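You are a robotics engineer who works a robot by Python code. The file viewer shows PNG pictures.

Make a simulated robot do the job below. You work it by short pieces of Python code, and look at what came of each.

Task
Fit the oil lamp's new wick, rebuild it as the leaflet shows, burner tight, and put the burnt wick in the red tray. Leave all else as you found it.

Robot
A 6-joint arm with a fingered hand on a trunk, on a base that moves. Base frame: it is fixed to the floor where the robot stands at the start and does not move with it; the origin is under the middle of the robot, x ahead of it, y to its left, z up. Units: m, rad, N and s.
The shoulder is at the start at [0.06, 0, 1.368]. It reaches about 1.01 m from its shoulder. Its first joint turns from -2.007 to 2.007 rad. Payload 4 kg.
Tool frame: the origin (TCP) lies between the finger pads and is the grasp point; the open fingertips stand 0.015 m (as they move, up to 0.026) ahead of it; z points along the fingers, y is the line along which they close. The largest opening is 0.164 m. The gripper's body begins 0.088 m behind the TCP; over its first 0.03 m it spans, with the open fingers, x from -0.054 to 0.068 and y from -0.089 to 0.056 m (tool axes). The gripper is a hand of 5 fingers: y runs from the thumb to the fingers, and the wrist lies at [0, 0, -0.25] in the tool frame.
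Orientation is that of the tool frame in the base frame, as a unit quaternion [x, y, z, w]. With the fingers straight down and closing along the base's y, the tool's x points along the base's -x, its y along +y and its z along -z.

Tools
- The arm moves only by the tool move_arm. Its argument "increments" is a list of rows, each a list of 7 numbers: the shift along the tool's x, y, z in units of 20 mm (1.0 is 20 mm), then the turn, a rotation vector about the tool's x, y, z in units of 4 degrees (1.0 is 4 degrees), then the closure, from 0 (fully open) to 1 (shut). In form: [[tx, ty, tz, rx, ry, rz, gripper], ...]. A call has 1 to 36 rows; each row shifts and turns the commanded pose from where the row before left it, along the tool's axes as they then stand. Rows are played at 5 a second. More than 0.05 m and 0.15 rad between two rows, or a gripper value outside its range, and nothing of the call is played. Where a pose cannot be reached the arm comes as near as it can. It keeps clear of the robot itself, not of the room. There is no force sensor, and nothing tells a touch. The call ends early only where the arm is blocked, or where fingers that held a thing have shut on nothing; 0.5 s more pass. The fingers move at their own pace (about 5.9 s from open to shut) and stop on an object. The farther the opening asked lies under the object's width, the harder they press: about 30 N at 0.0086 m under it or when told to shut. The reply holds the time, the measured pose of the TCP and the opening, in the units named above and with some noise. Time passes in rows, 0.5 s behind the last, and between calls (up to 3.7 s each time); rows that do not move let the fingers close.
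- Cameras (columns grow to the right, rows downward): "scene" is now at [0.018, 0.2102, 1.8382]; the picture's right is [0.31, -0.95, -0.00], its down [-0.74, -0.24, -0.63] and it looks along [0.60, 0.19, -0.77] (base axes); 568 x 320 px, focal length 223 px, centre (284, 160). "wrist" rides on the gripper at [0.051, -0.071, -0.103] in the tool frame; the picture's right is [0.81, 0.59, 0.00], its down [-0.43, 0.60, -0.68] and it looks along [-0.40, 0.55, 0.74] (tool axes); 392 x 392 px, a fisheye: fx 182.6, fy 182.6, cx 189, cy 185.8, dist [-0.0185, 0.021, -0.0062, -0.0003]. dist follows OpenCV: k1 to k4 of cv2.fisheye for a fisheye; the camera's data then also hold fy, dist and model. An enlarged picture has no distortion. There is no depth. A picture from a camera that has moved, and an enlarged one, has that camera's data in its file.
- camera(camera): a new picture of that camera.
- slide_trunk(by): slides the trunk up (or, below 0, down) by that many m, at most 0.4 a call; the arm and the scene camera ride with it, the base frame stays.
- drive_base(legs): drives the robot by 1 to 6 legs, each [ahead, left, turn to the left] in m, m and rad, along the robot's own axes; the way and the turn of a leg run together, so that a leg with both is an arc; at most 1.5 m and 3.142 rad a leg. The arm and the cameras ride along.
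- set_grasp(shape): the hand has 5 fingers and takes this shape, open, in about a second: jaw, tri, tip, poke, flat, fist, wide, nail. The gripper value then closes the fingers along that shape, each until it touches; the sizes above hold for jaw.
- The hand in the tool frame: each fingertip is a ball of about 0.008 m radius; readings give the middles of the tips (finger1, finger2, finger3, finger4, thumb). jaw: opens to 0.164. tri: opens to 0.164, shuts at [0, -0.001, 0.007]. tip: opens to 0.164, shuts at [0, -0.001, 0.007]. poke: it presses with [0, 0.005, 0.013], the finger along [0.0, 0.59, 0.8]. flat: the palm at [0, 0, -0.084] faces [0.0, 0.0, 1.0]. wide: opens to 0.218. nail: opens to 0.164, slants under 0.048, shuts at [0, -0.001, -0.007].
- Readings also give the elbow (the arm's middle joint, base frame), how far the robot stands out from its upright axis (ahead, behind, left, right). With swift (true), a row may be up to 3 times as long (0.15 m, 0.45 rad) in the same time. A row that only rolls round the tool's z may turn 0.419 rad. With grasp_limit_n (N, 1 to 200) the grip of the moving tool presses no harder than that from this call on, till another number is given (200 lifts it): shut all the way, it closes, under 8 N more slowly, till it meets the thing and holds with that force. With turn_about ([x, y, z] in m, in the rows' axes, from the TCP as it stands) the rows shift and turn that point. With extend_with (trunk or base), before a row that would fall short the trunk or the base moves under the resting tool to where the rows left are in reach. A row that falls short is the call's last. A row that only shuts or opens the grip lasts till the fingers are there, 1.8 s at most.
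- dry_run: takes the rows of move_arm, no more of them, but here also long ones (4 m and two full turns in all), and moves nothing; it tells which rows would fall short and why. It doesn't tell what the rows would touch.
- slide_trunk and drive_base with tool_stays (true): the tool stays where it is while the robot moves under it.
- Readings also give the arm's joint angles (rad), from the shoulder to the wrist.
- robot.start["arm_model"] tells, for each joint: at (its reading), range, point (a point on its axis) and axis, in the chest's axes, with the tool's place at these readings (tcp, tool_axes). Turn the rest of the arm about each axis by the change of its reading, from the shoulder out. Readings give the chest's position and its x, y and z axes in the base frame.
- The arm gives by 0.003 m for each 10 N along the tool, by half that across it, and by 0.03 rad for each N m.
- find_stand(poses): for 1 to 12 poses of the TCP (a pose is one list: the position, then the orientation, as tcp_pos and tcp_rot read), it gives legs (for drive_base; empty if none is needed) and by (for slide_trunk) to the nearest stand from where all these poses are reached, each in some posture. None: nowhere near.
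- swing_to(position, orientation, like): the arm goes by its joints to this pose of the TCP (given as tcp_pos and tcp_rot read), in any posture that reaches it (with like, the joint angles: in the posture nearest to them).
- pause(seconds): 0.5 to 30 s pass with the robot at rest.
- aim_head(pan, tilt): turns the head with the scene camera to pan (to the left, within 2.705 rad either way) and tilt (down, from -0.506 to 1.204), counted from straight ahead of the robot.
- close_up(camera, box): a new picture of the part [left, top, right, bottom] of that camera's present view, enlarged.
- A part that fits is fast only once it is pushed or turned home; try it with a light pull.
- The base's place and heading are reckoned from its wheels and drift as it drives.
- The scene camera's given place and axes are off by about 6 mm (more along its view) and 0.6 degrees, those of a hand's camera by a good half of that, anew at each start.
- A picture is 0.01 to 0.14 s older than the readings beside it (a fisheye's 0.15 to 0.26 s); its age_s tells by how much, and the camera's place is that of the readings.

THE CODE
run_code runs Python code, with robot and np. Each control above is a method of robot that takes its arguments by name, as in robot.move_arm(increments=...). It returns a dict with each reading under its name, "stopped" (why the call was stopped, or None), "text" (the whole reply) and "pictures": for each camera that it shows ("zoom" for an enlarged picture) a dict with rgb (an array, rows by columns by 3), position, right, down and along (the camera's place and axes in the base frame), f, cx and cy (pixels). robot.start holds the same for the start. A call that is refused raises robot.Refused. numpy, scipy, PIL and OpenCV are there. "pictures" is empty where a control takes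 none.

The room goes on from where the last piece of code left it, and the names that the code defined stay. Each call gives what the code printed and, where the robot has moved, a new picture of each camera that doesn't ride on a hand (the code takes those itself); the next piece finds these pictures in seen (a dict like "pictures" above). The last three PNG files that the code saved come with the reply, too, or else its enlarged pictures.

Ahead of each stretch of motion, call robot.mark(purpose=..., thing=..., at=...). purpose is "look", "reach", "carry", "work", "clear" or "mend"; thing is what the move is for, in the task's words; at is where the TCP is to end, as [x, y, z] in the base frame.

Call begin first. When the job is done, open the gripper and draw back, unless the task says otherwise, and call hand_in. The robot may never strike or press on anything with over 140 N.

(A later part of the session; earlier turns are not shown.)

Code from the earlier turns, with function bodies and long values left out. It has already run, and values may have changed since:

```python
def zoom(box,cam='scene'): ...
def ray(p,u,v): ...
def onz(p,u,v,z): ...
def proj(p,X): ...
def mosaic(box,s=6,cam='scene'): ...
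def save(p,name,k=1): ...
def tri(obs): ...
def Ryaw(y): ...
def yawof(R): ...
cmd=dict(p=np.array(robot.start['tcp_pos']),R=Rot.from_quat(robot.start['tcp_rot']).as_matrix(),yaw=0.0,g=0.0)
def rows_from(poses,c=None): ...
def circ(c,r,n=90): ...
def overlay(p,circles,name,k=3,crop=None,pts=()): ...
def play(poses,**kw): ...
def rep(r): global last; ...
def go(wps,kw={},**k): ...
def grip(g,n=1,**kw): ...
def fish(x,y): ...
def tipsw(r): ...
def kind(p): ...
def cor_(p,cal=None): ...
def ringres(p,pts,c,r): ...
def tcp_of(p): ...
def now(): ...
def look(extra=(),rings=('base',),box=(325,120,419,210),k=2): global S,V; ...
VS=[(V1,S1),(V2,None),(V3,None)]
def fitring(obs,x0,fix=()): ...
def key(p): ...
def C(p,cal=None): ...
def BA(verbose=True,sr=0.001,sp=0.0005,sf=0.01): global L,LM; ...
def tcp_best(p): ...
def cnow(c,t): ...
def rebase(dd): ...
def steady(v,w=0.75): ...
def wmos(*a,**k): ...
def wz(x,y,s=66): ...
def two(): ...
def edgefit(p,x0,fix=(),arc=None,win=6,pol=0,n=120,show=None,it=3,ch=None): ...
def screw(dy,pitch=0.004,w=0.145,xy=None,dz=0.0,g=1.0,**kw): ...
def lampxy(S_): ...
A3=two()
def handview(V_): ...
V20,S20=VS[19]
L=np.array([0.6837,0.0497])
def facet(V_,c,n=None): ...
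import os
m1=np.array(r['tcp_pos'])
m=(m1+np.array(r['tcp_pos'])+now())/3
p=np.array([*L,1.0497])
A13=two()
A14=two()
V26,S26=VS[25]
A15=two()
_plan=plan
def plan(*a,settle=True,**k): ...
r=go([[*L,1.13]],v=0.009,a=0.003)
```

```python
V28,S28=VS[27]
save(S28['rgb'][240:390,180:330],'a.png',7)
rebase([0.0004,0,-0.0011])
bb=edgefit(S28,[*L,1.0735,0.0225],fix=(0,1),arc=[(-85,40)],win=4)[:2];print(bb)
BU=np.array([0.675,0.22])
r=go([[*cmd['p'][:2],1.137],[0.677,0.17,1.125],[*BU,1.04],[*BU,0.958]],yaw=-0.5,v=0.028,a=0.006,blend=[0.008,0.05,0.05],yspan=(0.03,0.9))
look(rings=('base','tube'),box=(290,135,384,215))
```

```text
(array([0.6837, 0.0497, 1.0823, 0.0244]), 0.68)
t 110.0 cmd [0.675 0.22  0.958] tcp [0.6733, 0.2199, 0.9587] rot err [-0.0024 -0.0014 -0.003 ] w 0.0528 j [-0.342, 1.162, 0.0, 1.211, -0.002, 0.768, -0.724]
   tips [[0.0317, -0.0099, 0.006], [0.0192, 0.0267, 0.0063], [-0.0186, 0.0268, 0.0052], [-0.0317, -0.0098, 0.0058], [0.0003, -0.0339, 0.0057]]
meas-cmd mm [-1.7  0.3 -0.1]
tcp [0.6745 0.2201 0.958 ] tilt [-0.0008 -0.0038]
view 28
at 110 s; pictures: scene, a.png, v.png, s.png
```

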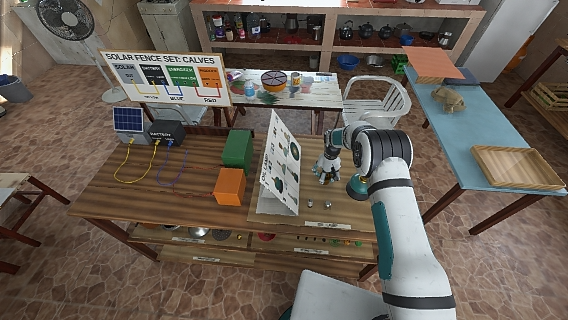

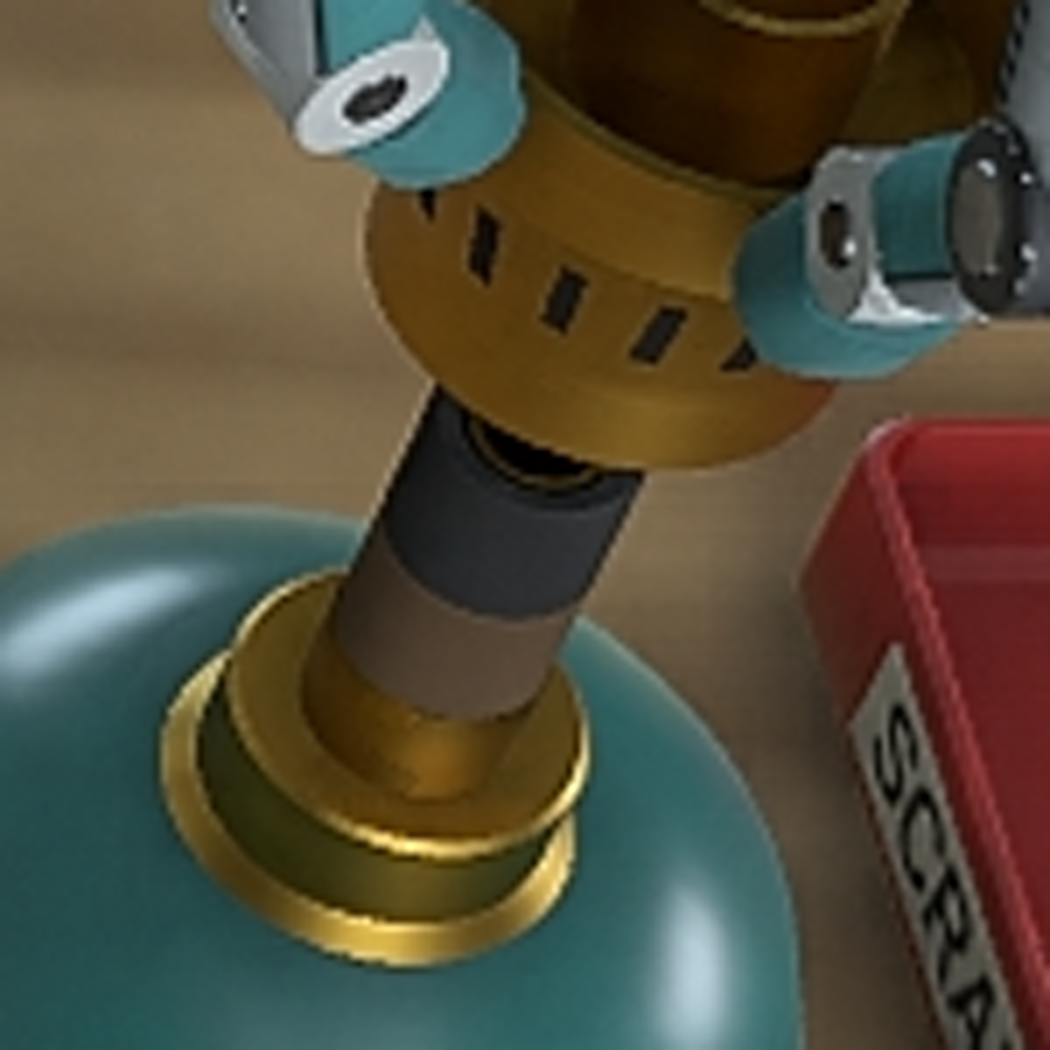

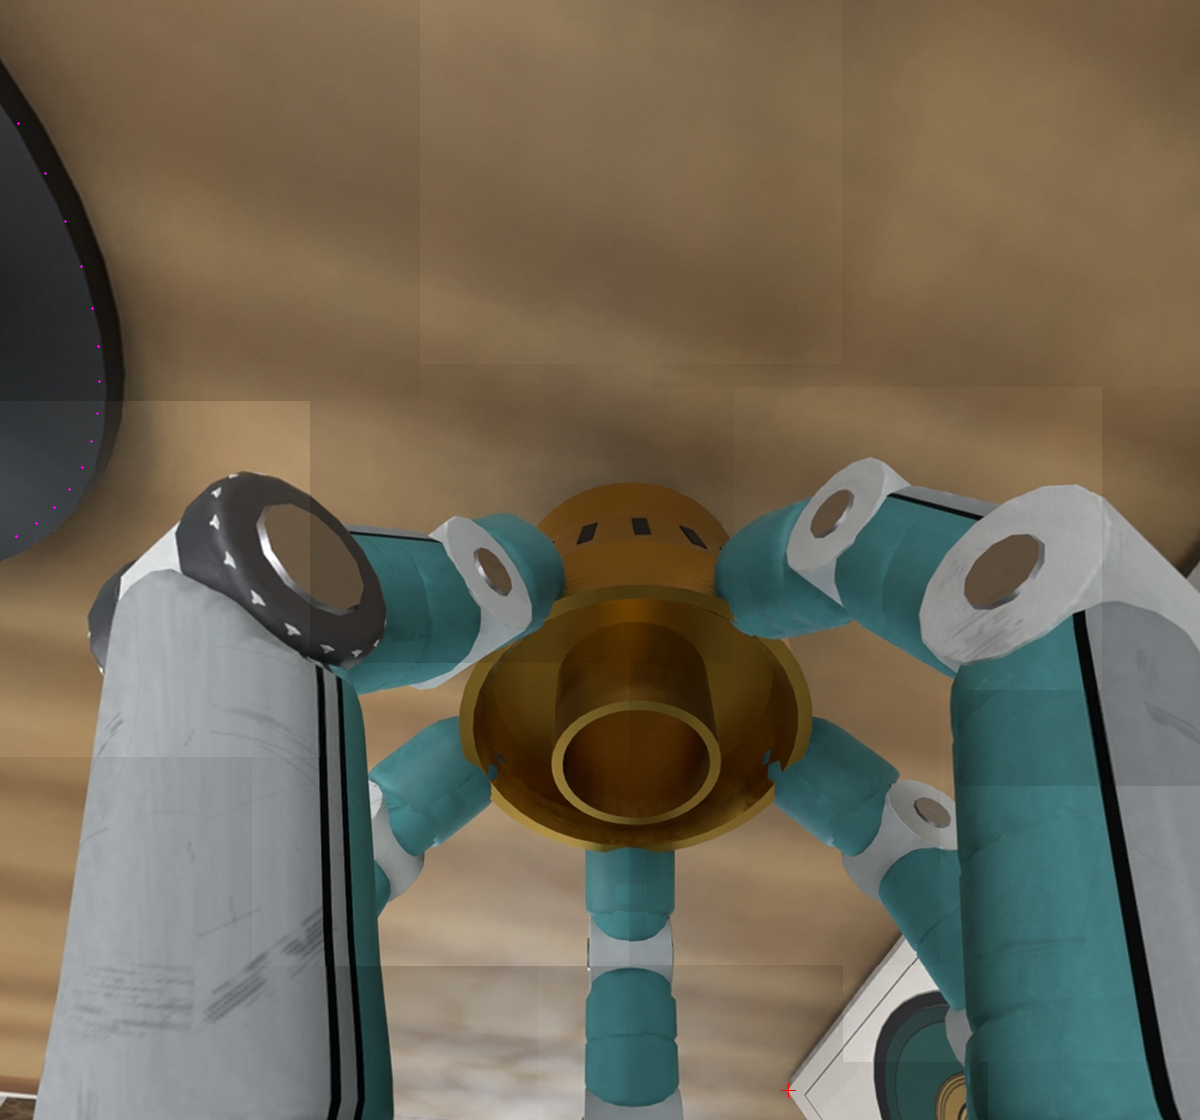

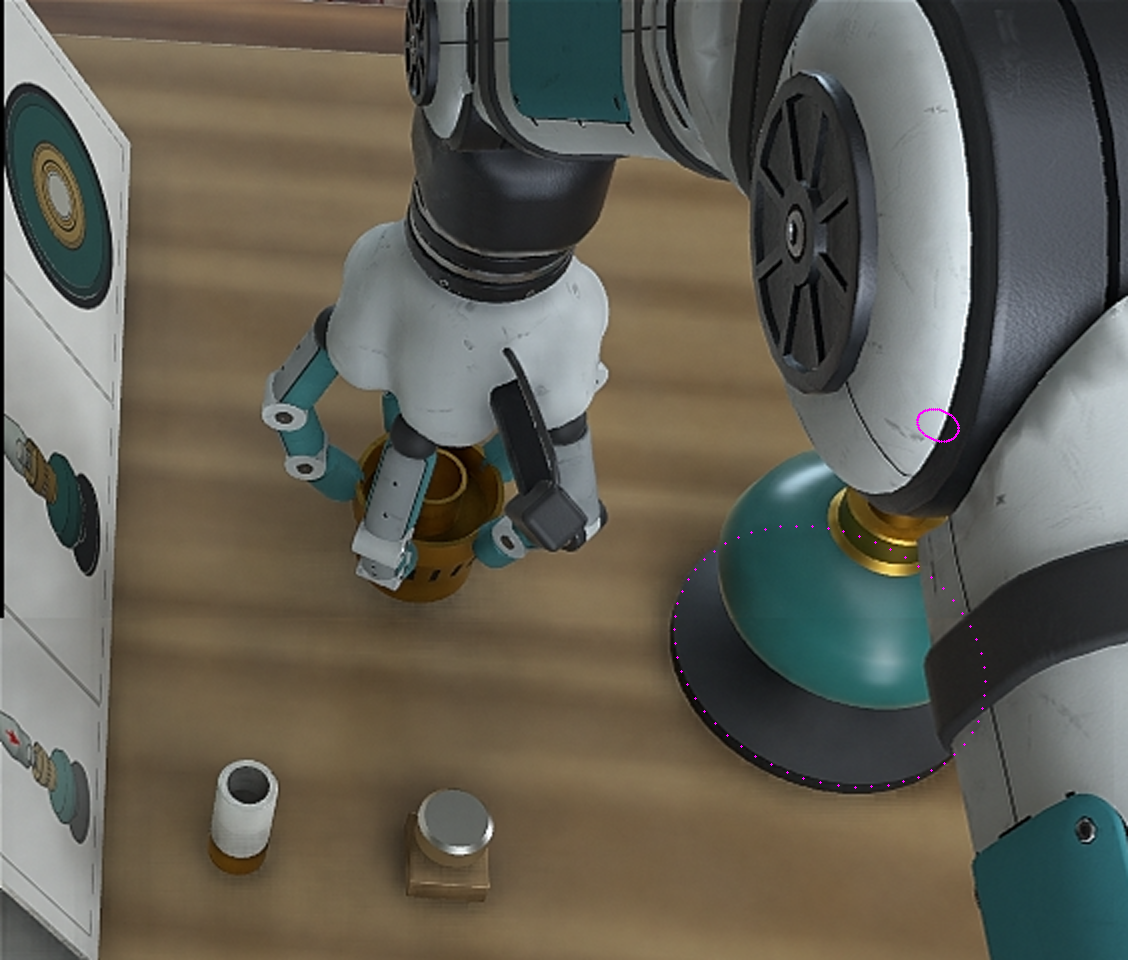

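```python
V29,S29=VS[28];o=(180,240)
h=handview(V29)
gi=fitring([(h,[(460,722),(637,585),(813,722),(637,851),(540,815),(735,815)])],[0,0,0,0.0295],fix=(3,));print('gal in hand',gi)
print('tube in hand',fitring([(h,[(552,765),(637,701),(721,765),(637,825)])],[*gi[0][:2],0.008,0.0135],fix=(0,1)))
print('bottom',fitring([(h,[(632,483),(540,522),(728,528)])],[*gi[0][:2],-0.046,0.0244],fix=(0,1)),fitring([(h,[(632,483),(540,522),(728,528)])],[*gi[0][:2],-0.046,0.0244],fix=(0,1,3)))
print('collar top',fitring([(S28,A3([(228,680),(592,760),(440,858),(340,565)],7,o))],[*L,1.005,0.019],fix=(0,1)))
print('neck bottom',fitring([(S28,A3([(197,740),(410,922),(545,860)],7,o))],[*L,0.99,0.019],fix=(0,1)))
print('wick bottom',fitring([(S28,A3([(302,695),(425,800),(350,775)],7,o))],[*L,1.005,0.0115],fix=(0,1)))
print('new wick',edgefit(S29,[*LM['wicktop'],0.0075],fix=(2,),win=3,pol=1)[:2],edgefit(S29,[*LM['wicktop'][:2],0.893,0.0115],fix=(2,3),win=3,arc=[(-80,80)],pol=1)[:2])
```

```text
gal in hand (array([ 0.0005,  0.0014, -0.0018,  0.0295]), 8.61)
tube in hand (array([0.0005, 0.0014, 0.006 , 0.0139]), 0.72)
bottom (array([ 0.0005,  0.0014, -0.0482,  0.0249]), 0.25) (array([ 0.0005,  0.0014, -0.0498,  0.0244]), 0.96)
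Traceback (most recent call last):
  File "code52", line 7, in <module>
    print('collar top',fitring([(S28,A3([(228,680),(592,760),(440,858),(340,565)],7,o))],[*L,1.005,0.019],fix=(0,1)))
                                     ~~^^^^^^^^^^^^^^^^^^^^^^^^^^^^^^^^^^^^^^^^^^^^^^^
TypeError: 'numpy.ndarray' object is not callable
at 110 s; pictures: none, as the robot has not moved
```

```python
def P3(l,k=1,o=(0,0)):return np.array(l,float)/k+o
print('collar top',fitring([(S28,P3([(228,680),(592,760),(440,858),(340,565)],7,o))],[*L,1.005,0.019],fix=(0,1)))
print('neck bottom',fitring([(S28,P3([(197,740),(410,922),(545,860)],7,o))],[*L,0.99,0.019],fix=(0,1)))
print('wick bottom',fitring([(S28,P3([(302,695),(425,800),(350,775)],7,o))],[*L,1.005,0.0115],fix=(0,1)))
print('new wick',edgefit(S29,[*LM['wicktop'],0.0075],fix=(2,),win=3,pol=1)[:2],edgefit(S29,[*LM['wicktop'][:2],0.893,0.0115],fix=(2,3),win=3,arc=[(-80,80)],pol=1)[:2])
r=go([[*BU,0.939]],v=0.005,a=0.002)
robot.mark(purpose='clear',thing='burner',at=[0.675,0.22,0.939])
r=grip(0.55)
look(rings=('base',),box=(290,135,384,215))
```

```text
collar top (array([0.6837, 0.0497, 1.0064, 0.0192]), 0.18)
neck bottom (array([0.6837, 0.0497, 0.9939, 0.0191]), 0.03)
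wick bottom (array([0.6837, 0.0497, 1.005 , 0.0108]), 0.06)
new wick (array([0.5291, 0.2583, 0.943 , 0.0079]), 0.23) (array([0.5288, 0.2582, 0.893 , 0.0115]), 0.28)
t 111.7 cmd [0.675 0.22  0.939] tcp [0.6751, 0.2198, 0.9404] rot err [ 0.0014 -0.0024 -0.003 ] w 0.0532 j [-0.342, 1.203, 0.0, 1.178, 0.002, 0.757, -0.728]
   tips [[0.0317, -0.0099, 0.006], [0.0192, 0.0267, 0.0063], [-0.0186, 0.0268, 0.0052], [-0.0317, -0.0098, 0.0058], [0.0003, -0.0339, 0.0057]]
t 113.1 cmd [0.675 0.22  0.939] tcp [0.6741, 0.2188, 0.9376] rot err [-0.0044 -0.0009 -0.003 ] w 0.0754 j [-0.342, 1.204, 0.0, 1.182, -0.002, 0.752, -0.726]
   tips [[0.0438, -0.0136, 0.006], [0.0254, 0.0371, 0.007], [-0.0264, 0.0371, 0.0074], [-0.0427, -0.0125, 0.0066], [-0.0002, -0.0454, 0.0069]]
meas-cmd mm [-0.5 -0.4 -1. ]
tcp [0.6749 0.2199 0.9387] tilt [-0.0005 -0.0004]
view 29
at 113 s; pictures: scene, v.png, s.png
```

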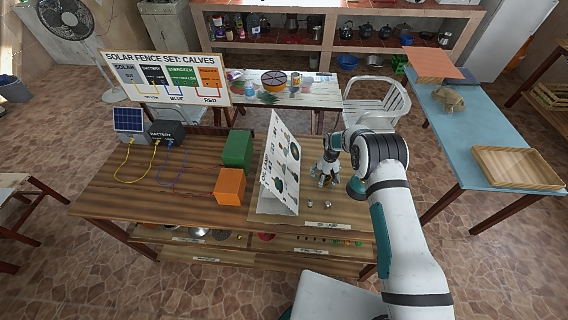

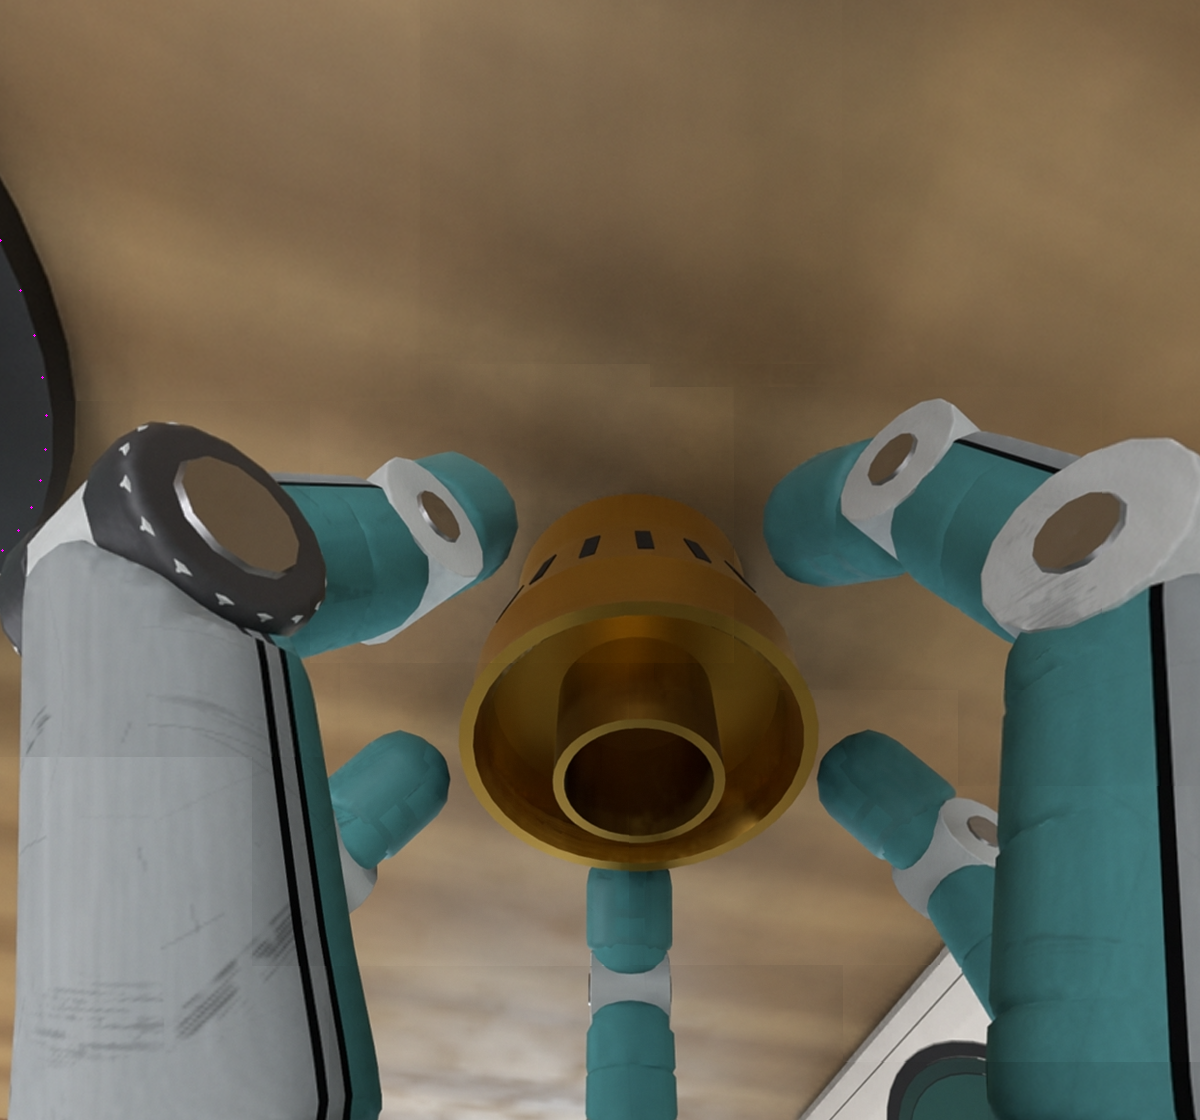

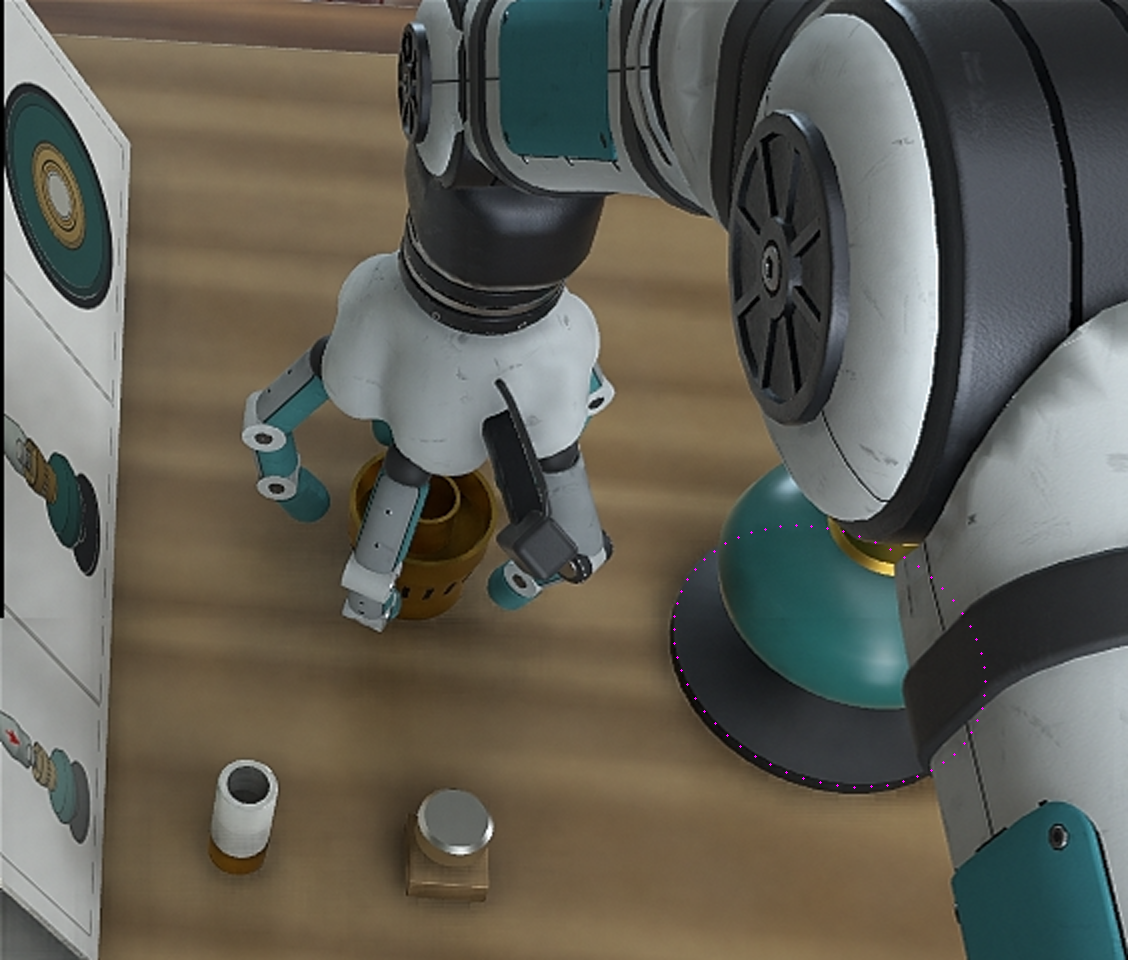

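```python
V30,S30=VS[29]
rebase([-0.0004,0,-0.0003]);BUP=cmd['p'].copy()
robot.mark(purpose='reach',thing='burnt wick',at=[float(L[0]),float(L[1]),1.04])
r=go([[*BUP[:2],1.04],[0.679,0.14,1.11],[*L,1.11],[*L,1.075]],yaw=0.0,g=0.72,v=0.028,a=0.006,blend=[0.05,0.04,0.02],yspan=(0.12,0.9),gspan=(0.25,0.8))
look(rings=('base','tube'),extra=[([*L,1.0064],0.0192)])
```

```text
t 116.7 cmd [0.6837 0.0497 1.075 ] tcp [0.6841, 0.05, 1.0767] rot err [ 0.002  0.    -0.002] w 0.0457 j [-0.079, 0.869, 0.0, 1.424, 0.002, 0.845, -1.491]
   tips [[0.0294, -0.0104, 0.0064], [0.0186, 0.0254, 0.0063], [-0.0177, 0.0245, 0.0053], [-0.0287, -0.009, 0.0069], [-0.0006, -0.0318, 0.0069]]
meas-cmd mm [0.5 0.7 1. ]
tcp [0.6838 0.0499 1.0753] tilt [ 0.0007 -0.0012]
view 30
at 117 s; pictures: scene, v.png, s.png
```

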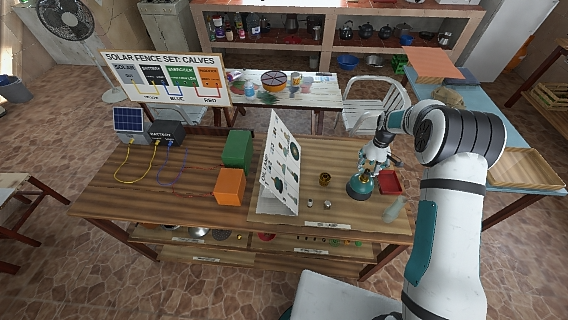

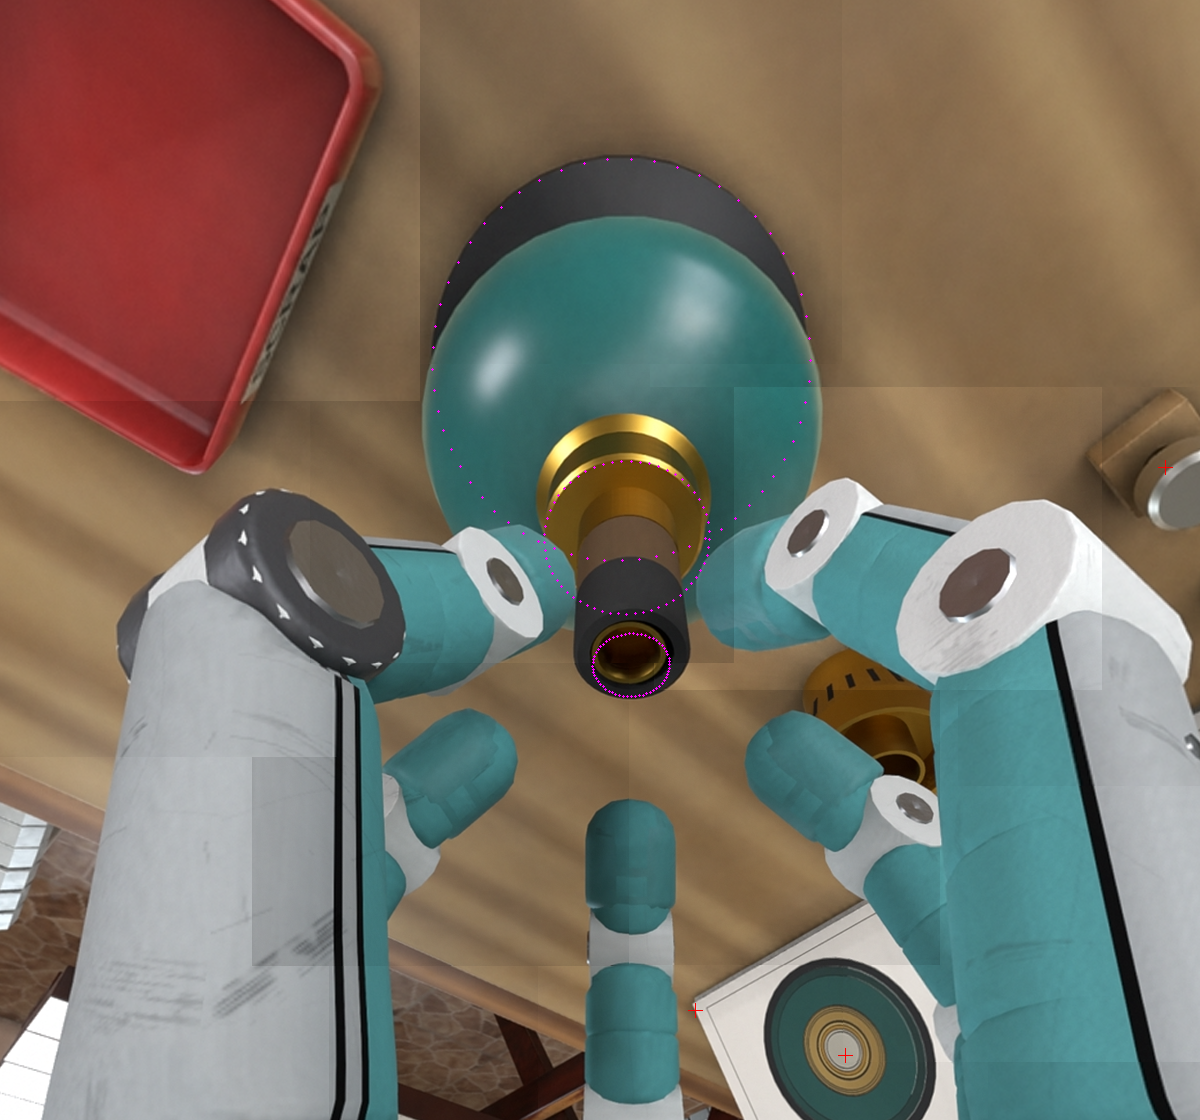

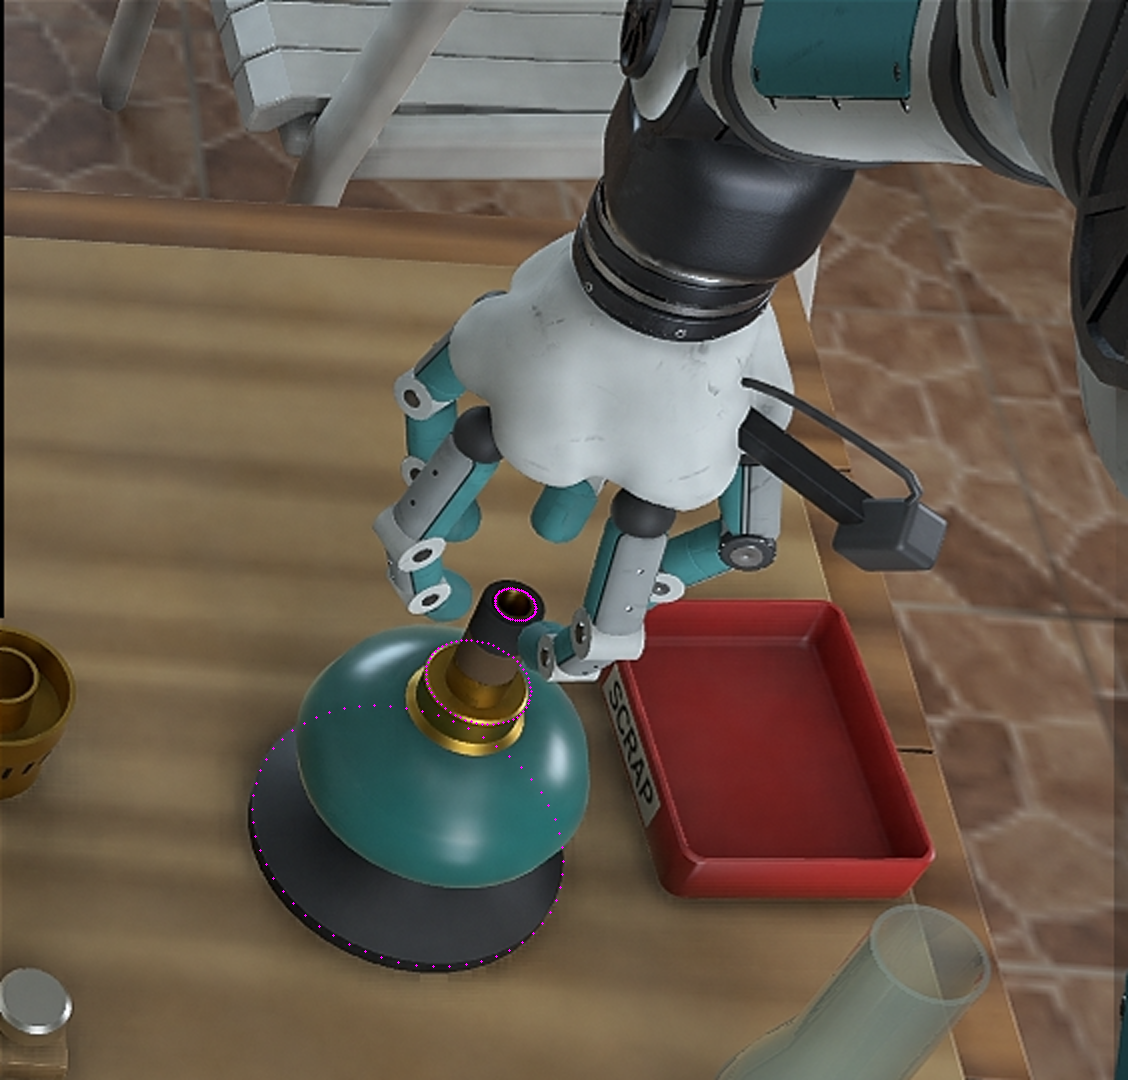

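```python
V31,S31=VS[30]
L=np.array([0.6841,0.0496])
rebase([0.0004,0.0005,0.0008])
r=go([[*L,1.06],[*L,1.040]],g=0.78,v=0.012,a=0.004)
look(rings=('base','tube'),extra=[([*L,1.0064],0.0192)])
V32,S32=V,S
r=grip(1.0,2,grasp_limit_n=10)
look(rings=('base','tube'),extra=[([*L,1.0064],0.0192)])
V33,S33=V,S
save(np.hstack([V32['rgb'][420:960,460:820],V33['rgb'][420:960,460:820]]),'a.png',2)
```

```text
t 118.4 cmd [0.6841 0.0496 1.04  ] tcp [0.684, 0.0494, 1.0397] rot err [ 0.002  0.    -0.004] w 0.0369 j [-0.077, 0.935, 0.0, 1.414, 0.002, 0.791, -1.492]
   tips [[0.024, -0.008, 0.0069], [0.0149, 0.0208, 0.0059], [-0.0149, 0.0207, 0.0063], [-0.024, -0.0075, 0.0059], [-0.0003, -0.026, 0.0058]]
meas-cmd mm [-0.7  0.3 -0.7]
tcp [0.6839 0.0497 1.0398] tilt [-0.0008  0.0011]
view 31
t 120.2 cmd [0.6841 0.0496 1.04  ] tcp [0.6842, 0.0494, 1.0396] rot err [ 0.002  0.    -0.004] w 0.0173 j [-0.077, 0.935, 0.0, 1.414, 0.002, 0.791, -1.492]
   tips [[0.0157, -0.0045, 0.0066], [0.0096, 0.0126, 0.0057], [-0.0102, 0.0145, 0.0073], [-0.0151, -0.0051, 0.006], [-0.0005, -0.0166, 0.0057]]
meas-cmd mm [-0.5  0.3 -0.8]
tcp [0.684  0.0497 1.0398] tilt [-0.0003  0.001 ]
view 32
at 120 s; pictures: scene, v.png, s.png, a.png
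```

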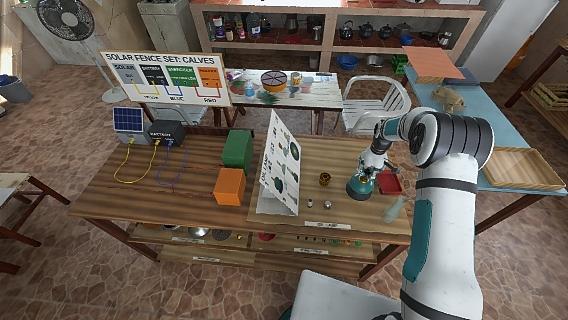

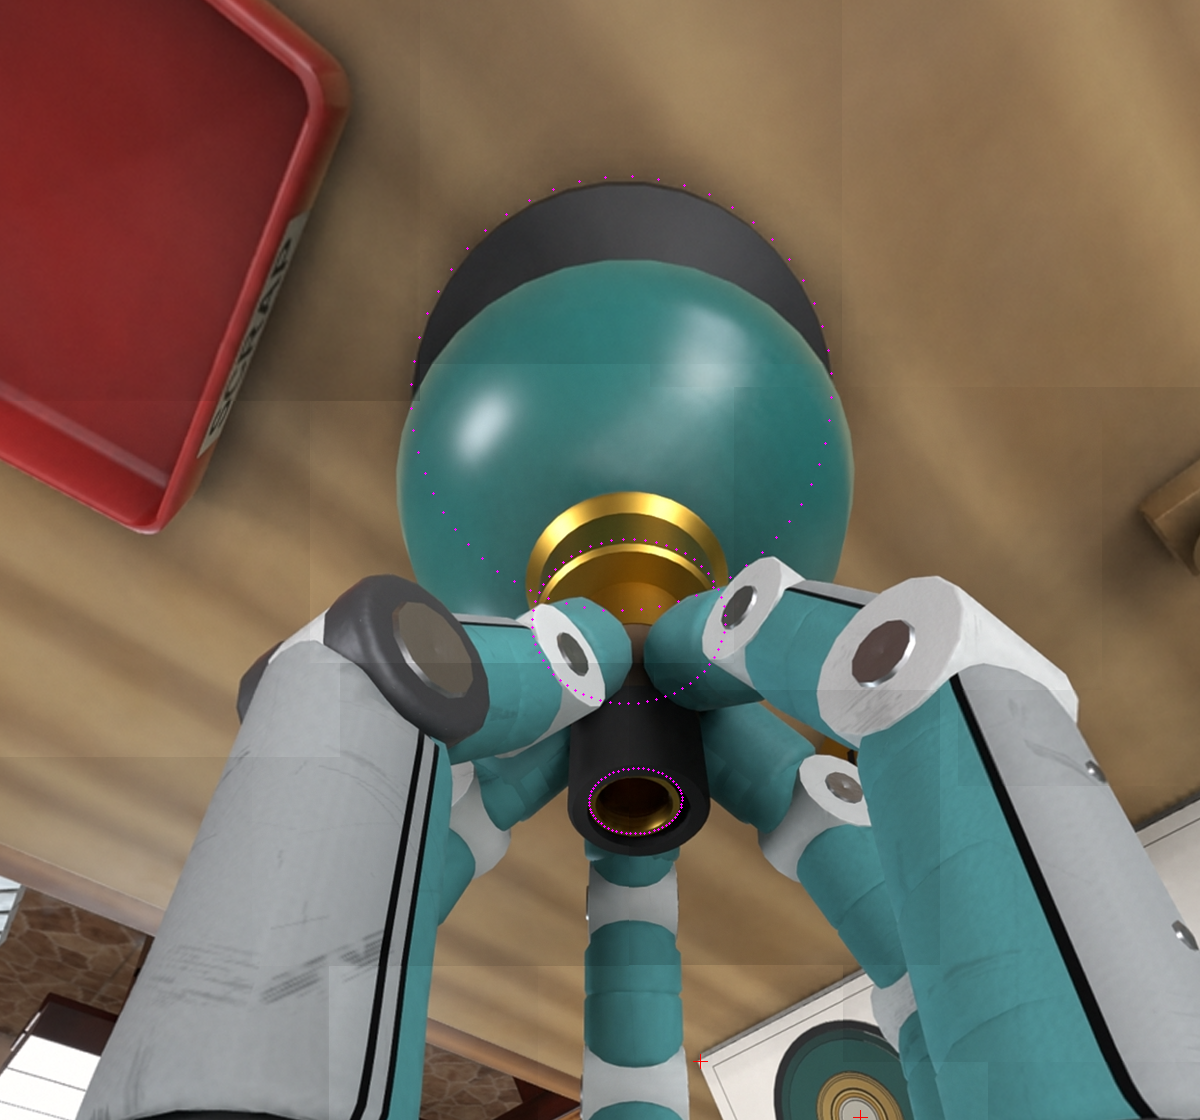

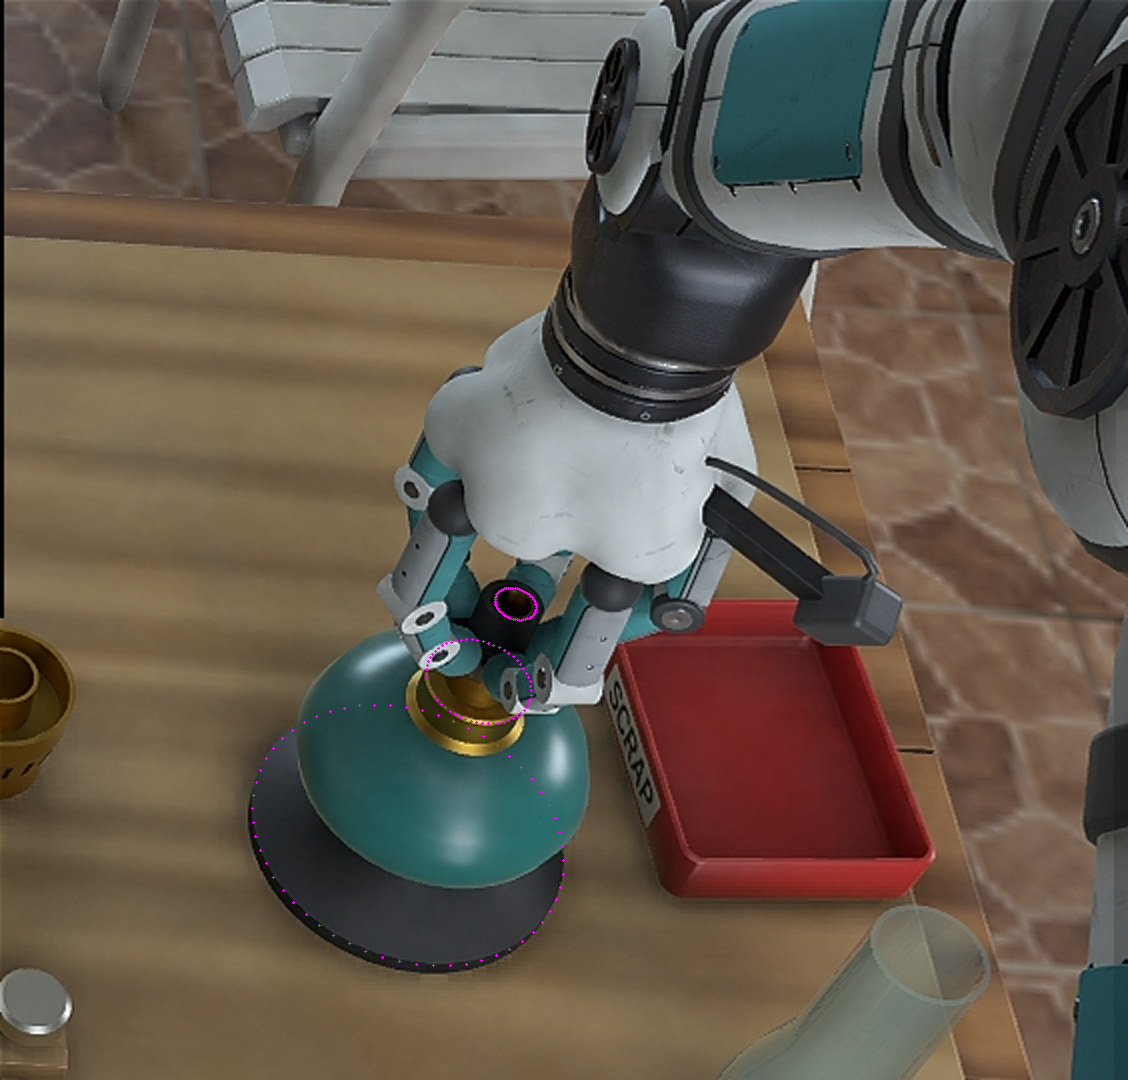

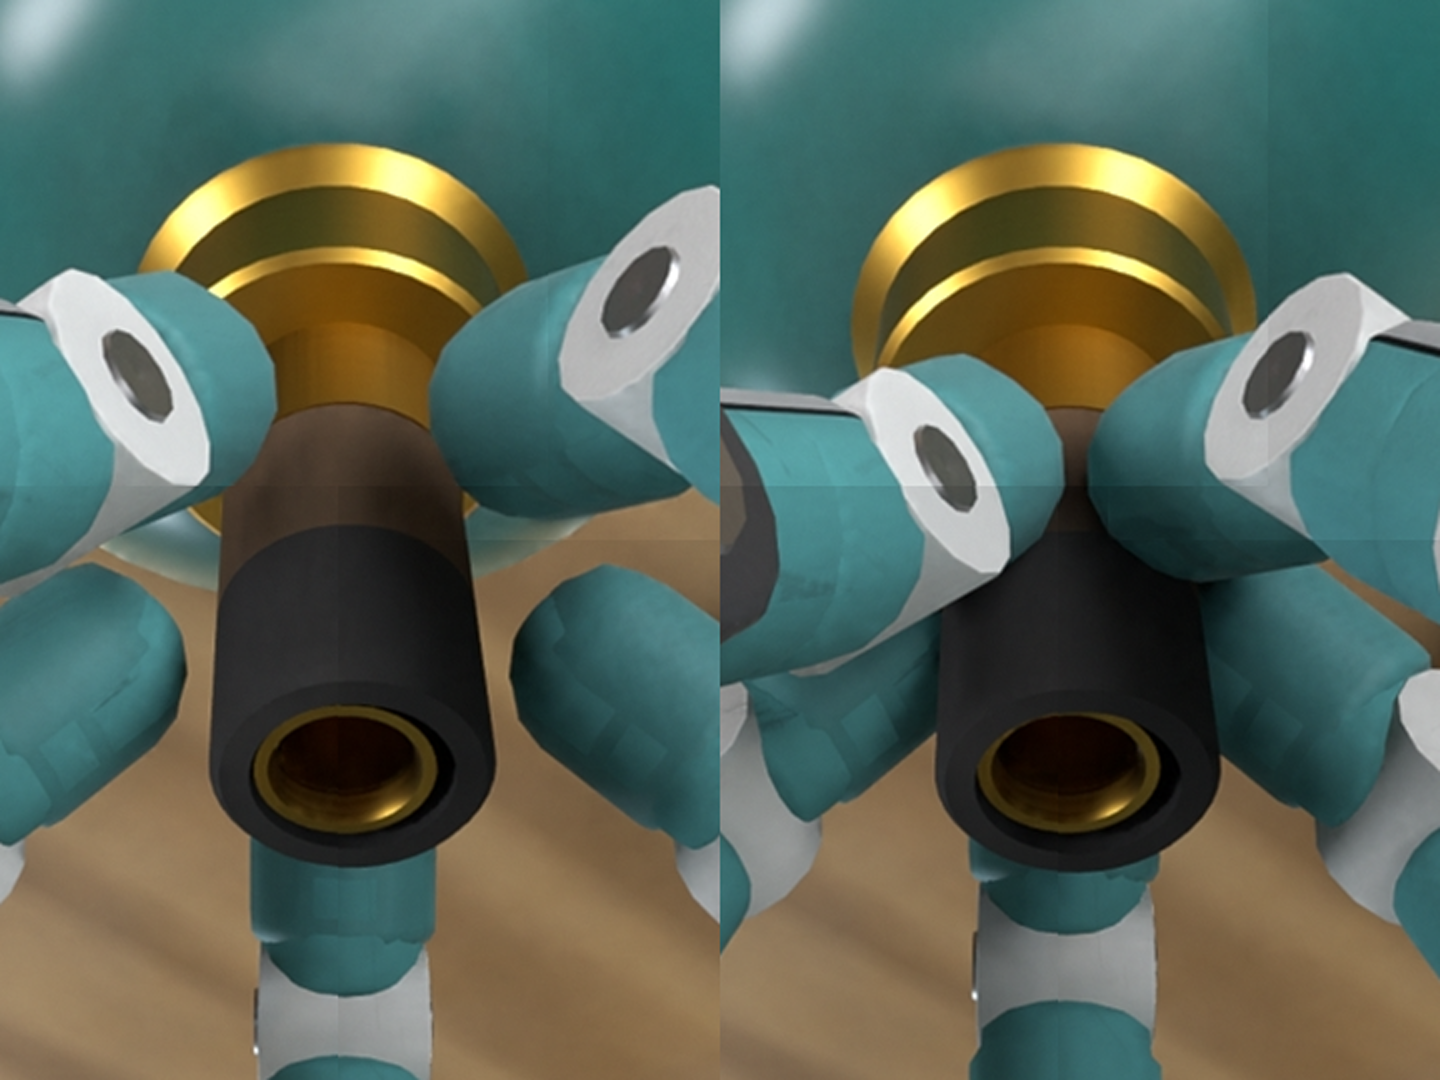

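```python
def plan(*a,settle=0,**k):
    ps=_plan(*a,**k);return ps+[ps[-1]]*settle
robot.mark(purpose='work',thing='burnt wick',at=[float(L[0]),float(L[1]),1.094])
r=go([[*L,1.094]],v=0.009,a=0.002,settle=1)
look(rings=('base','tube'),extra=[([*L,1.0064],0.0192)])
V34,S34=V,S
save(S34['rgb'][230:380,190:340],'a.png',7)
print([onz(C(S34),u/2,v/2,0.92) for u,v in((612,602),(832,602),(933,858),(690,860))])
```

```text
t 122.5 cmd [0.6841 0.0496 1.094 ] tcp [0.682, 0.0484, 1.0939] rot err [ 0.002  0.    -0.004] w 0.0177 j [-0.077, 0.836, 0.0, 1.436, 0.002, 0.867, -1.492]
   tips [[0.0157, -0.0045, 0.0066], [0.0096, 0.0126, 0.0057], [-0.0102, 0.0145, 0.0073], [-0.0151, -0.0051, 0.006], [-0.0005, -0.0166, 0.0057]]
meas-cmd mm [-1.4 -0.2 -0.1]
tcp [0.6837 0.0495 1.094 ] tilt [0.0002 0.0002]
view 33
[array([ 0.8112, -0.0177,  0.92  ]), array([ 0.8391, -0.1064,  0.92  ]), array([ 0.7198, -0.1454,  0.92  ]), array([ 0.69  , -0.0543,  0.92  ])]
at 123 s; pictures: scene, v.png, s.png, a.png
```

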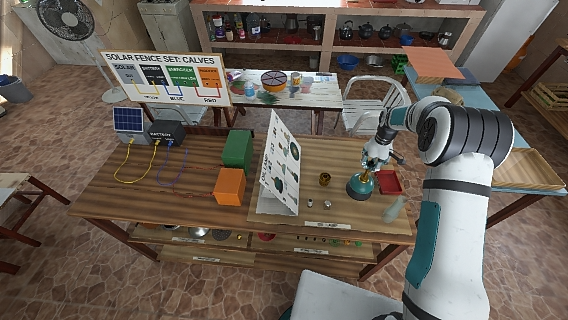

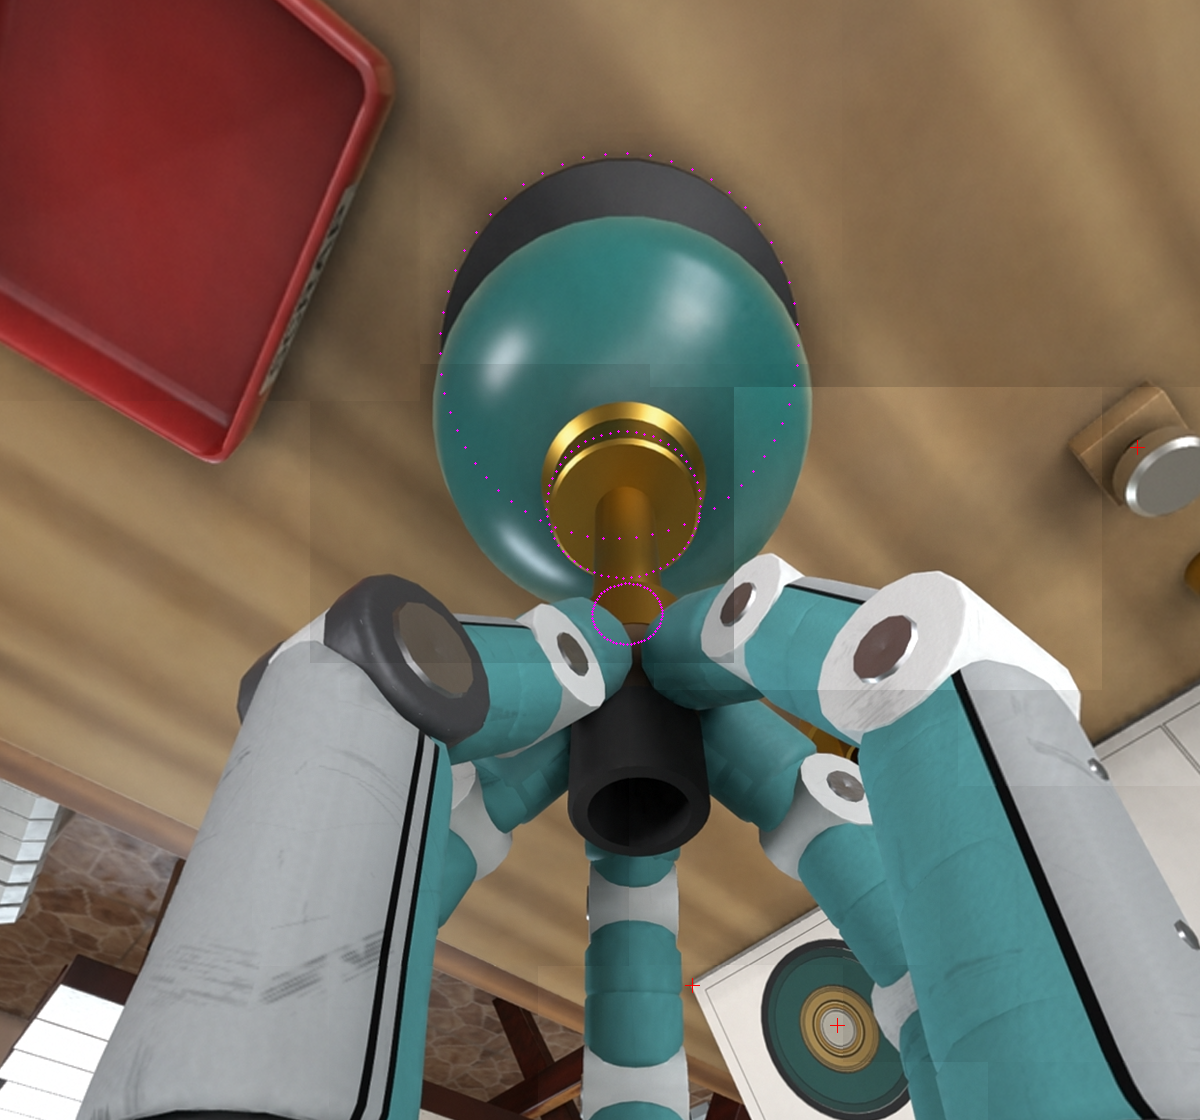

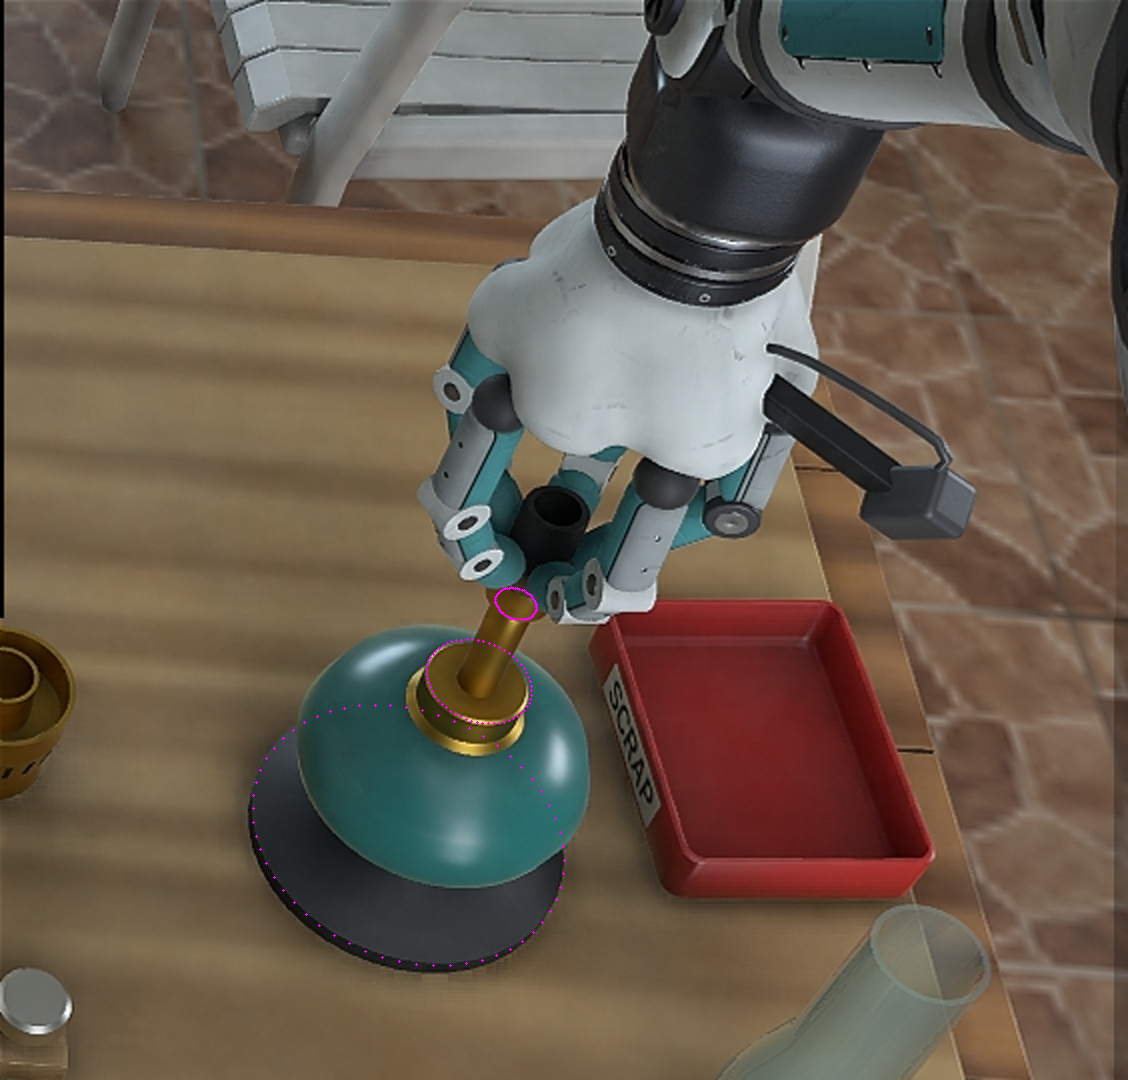

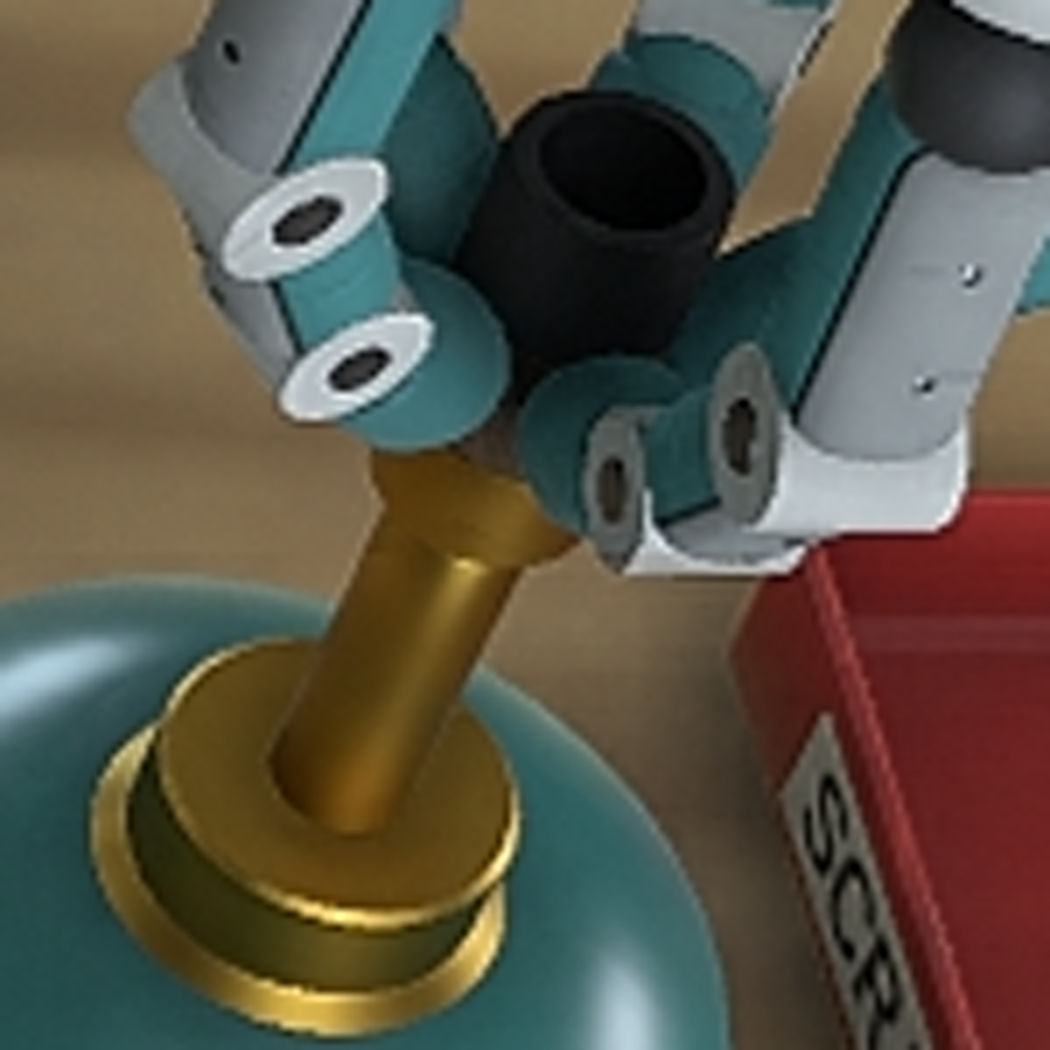

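```python
TR=np.array([0.762,-0.082])
ps=plan([[*L,1.112],[0.745,-0.055,1.10],[*TR,1.03],[*TR,0.931]],v=0.026,a=0.004,blend=[0.012,0.05,0.04])
print(robot.dry_run(increments=rows_from([(q,Ryaw(y),g) for q,y,g in ps]))['text'])
robot.mark(purpose='carry',thing='burnt wick',at=[0.762,-0.082,0.931])
r=play(ps)
look(rings=('base',))
```

```text
every row is in reach
fingertips at the last pose, as now bent (base frame): [[0.746, -0.087, 0.924], [0.752, -0.069, 0.924], [0.772, -0.068, 0.923], [0.777, -0.087, 0.924], [0.762, -0.098, 0.924]]
t 126.5 cmd [ 0.762 -0.082  0.931] tcp [0.7629, -0.084, 0.9314] rot err [ 0.002  0.    -0.004] w 0.0161 j [0.12, 1.407, 0.0, 0.789, 0.002, 0.942, -1.689]
   tips [[0.0157, -0.0045, 0.0066], [0.0096, 0.0126, 0.0057], [-0.0102, 0.0145, 0.0073], [-0.0151, -0.0051, 0.006], [0.0002, -0.0155, 0.0075]]
meas-cmd mm [ 1.2 -2.   0.4]
tcp [ 0.7632 -0.084   0.9314] tilt [-0.     -0.0009]
view 34
at 127 s; pictures: scene, v.png, s.png
```

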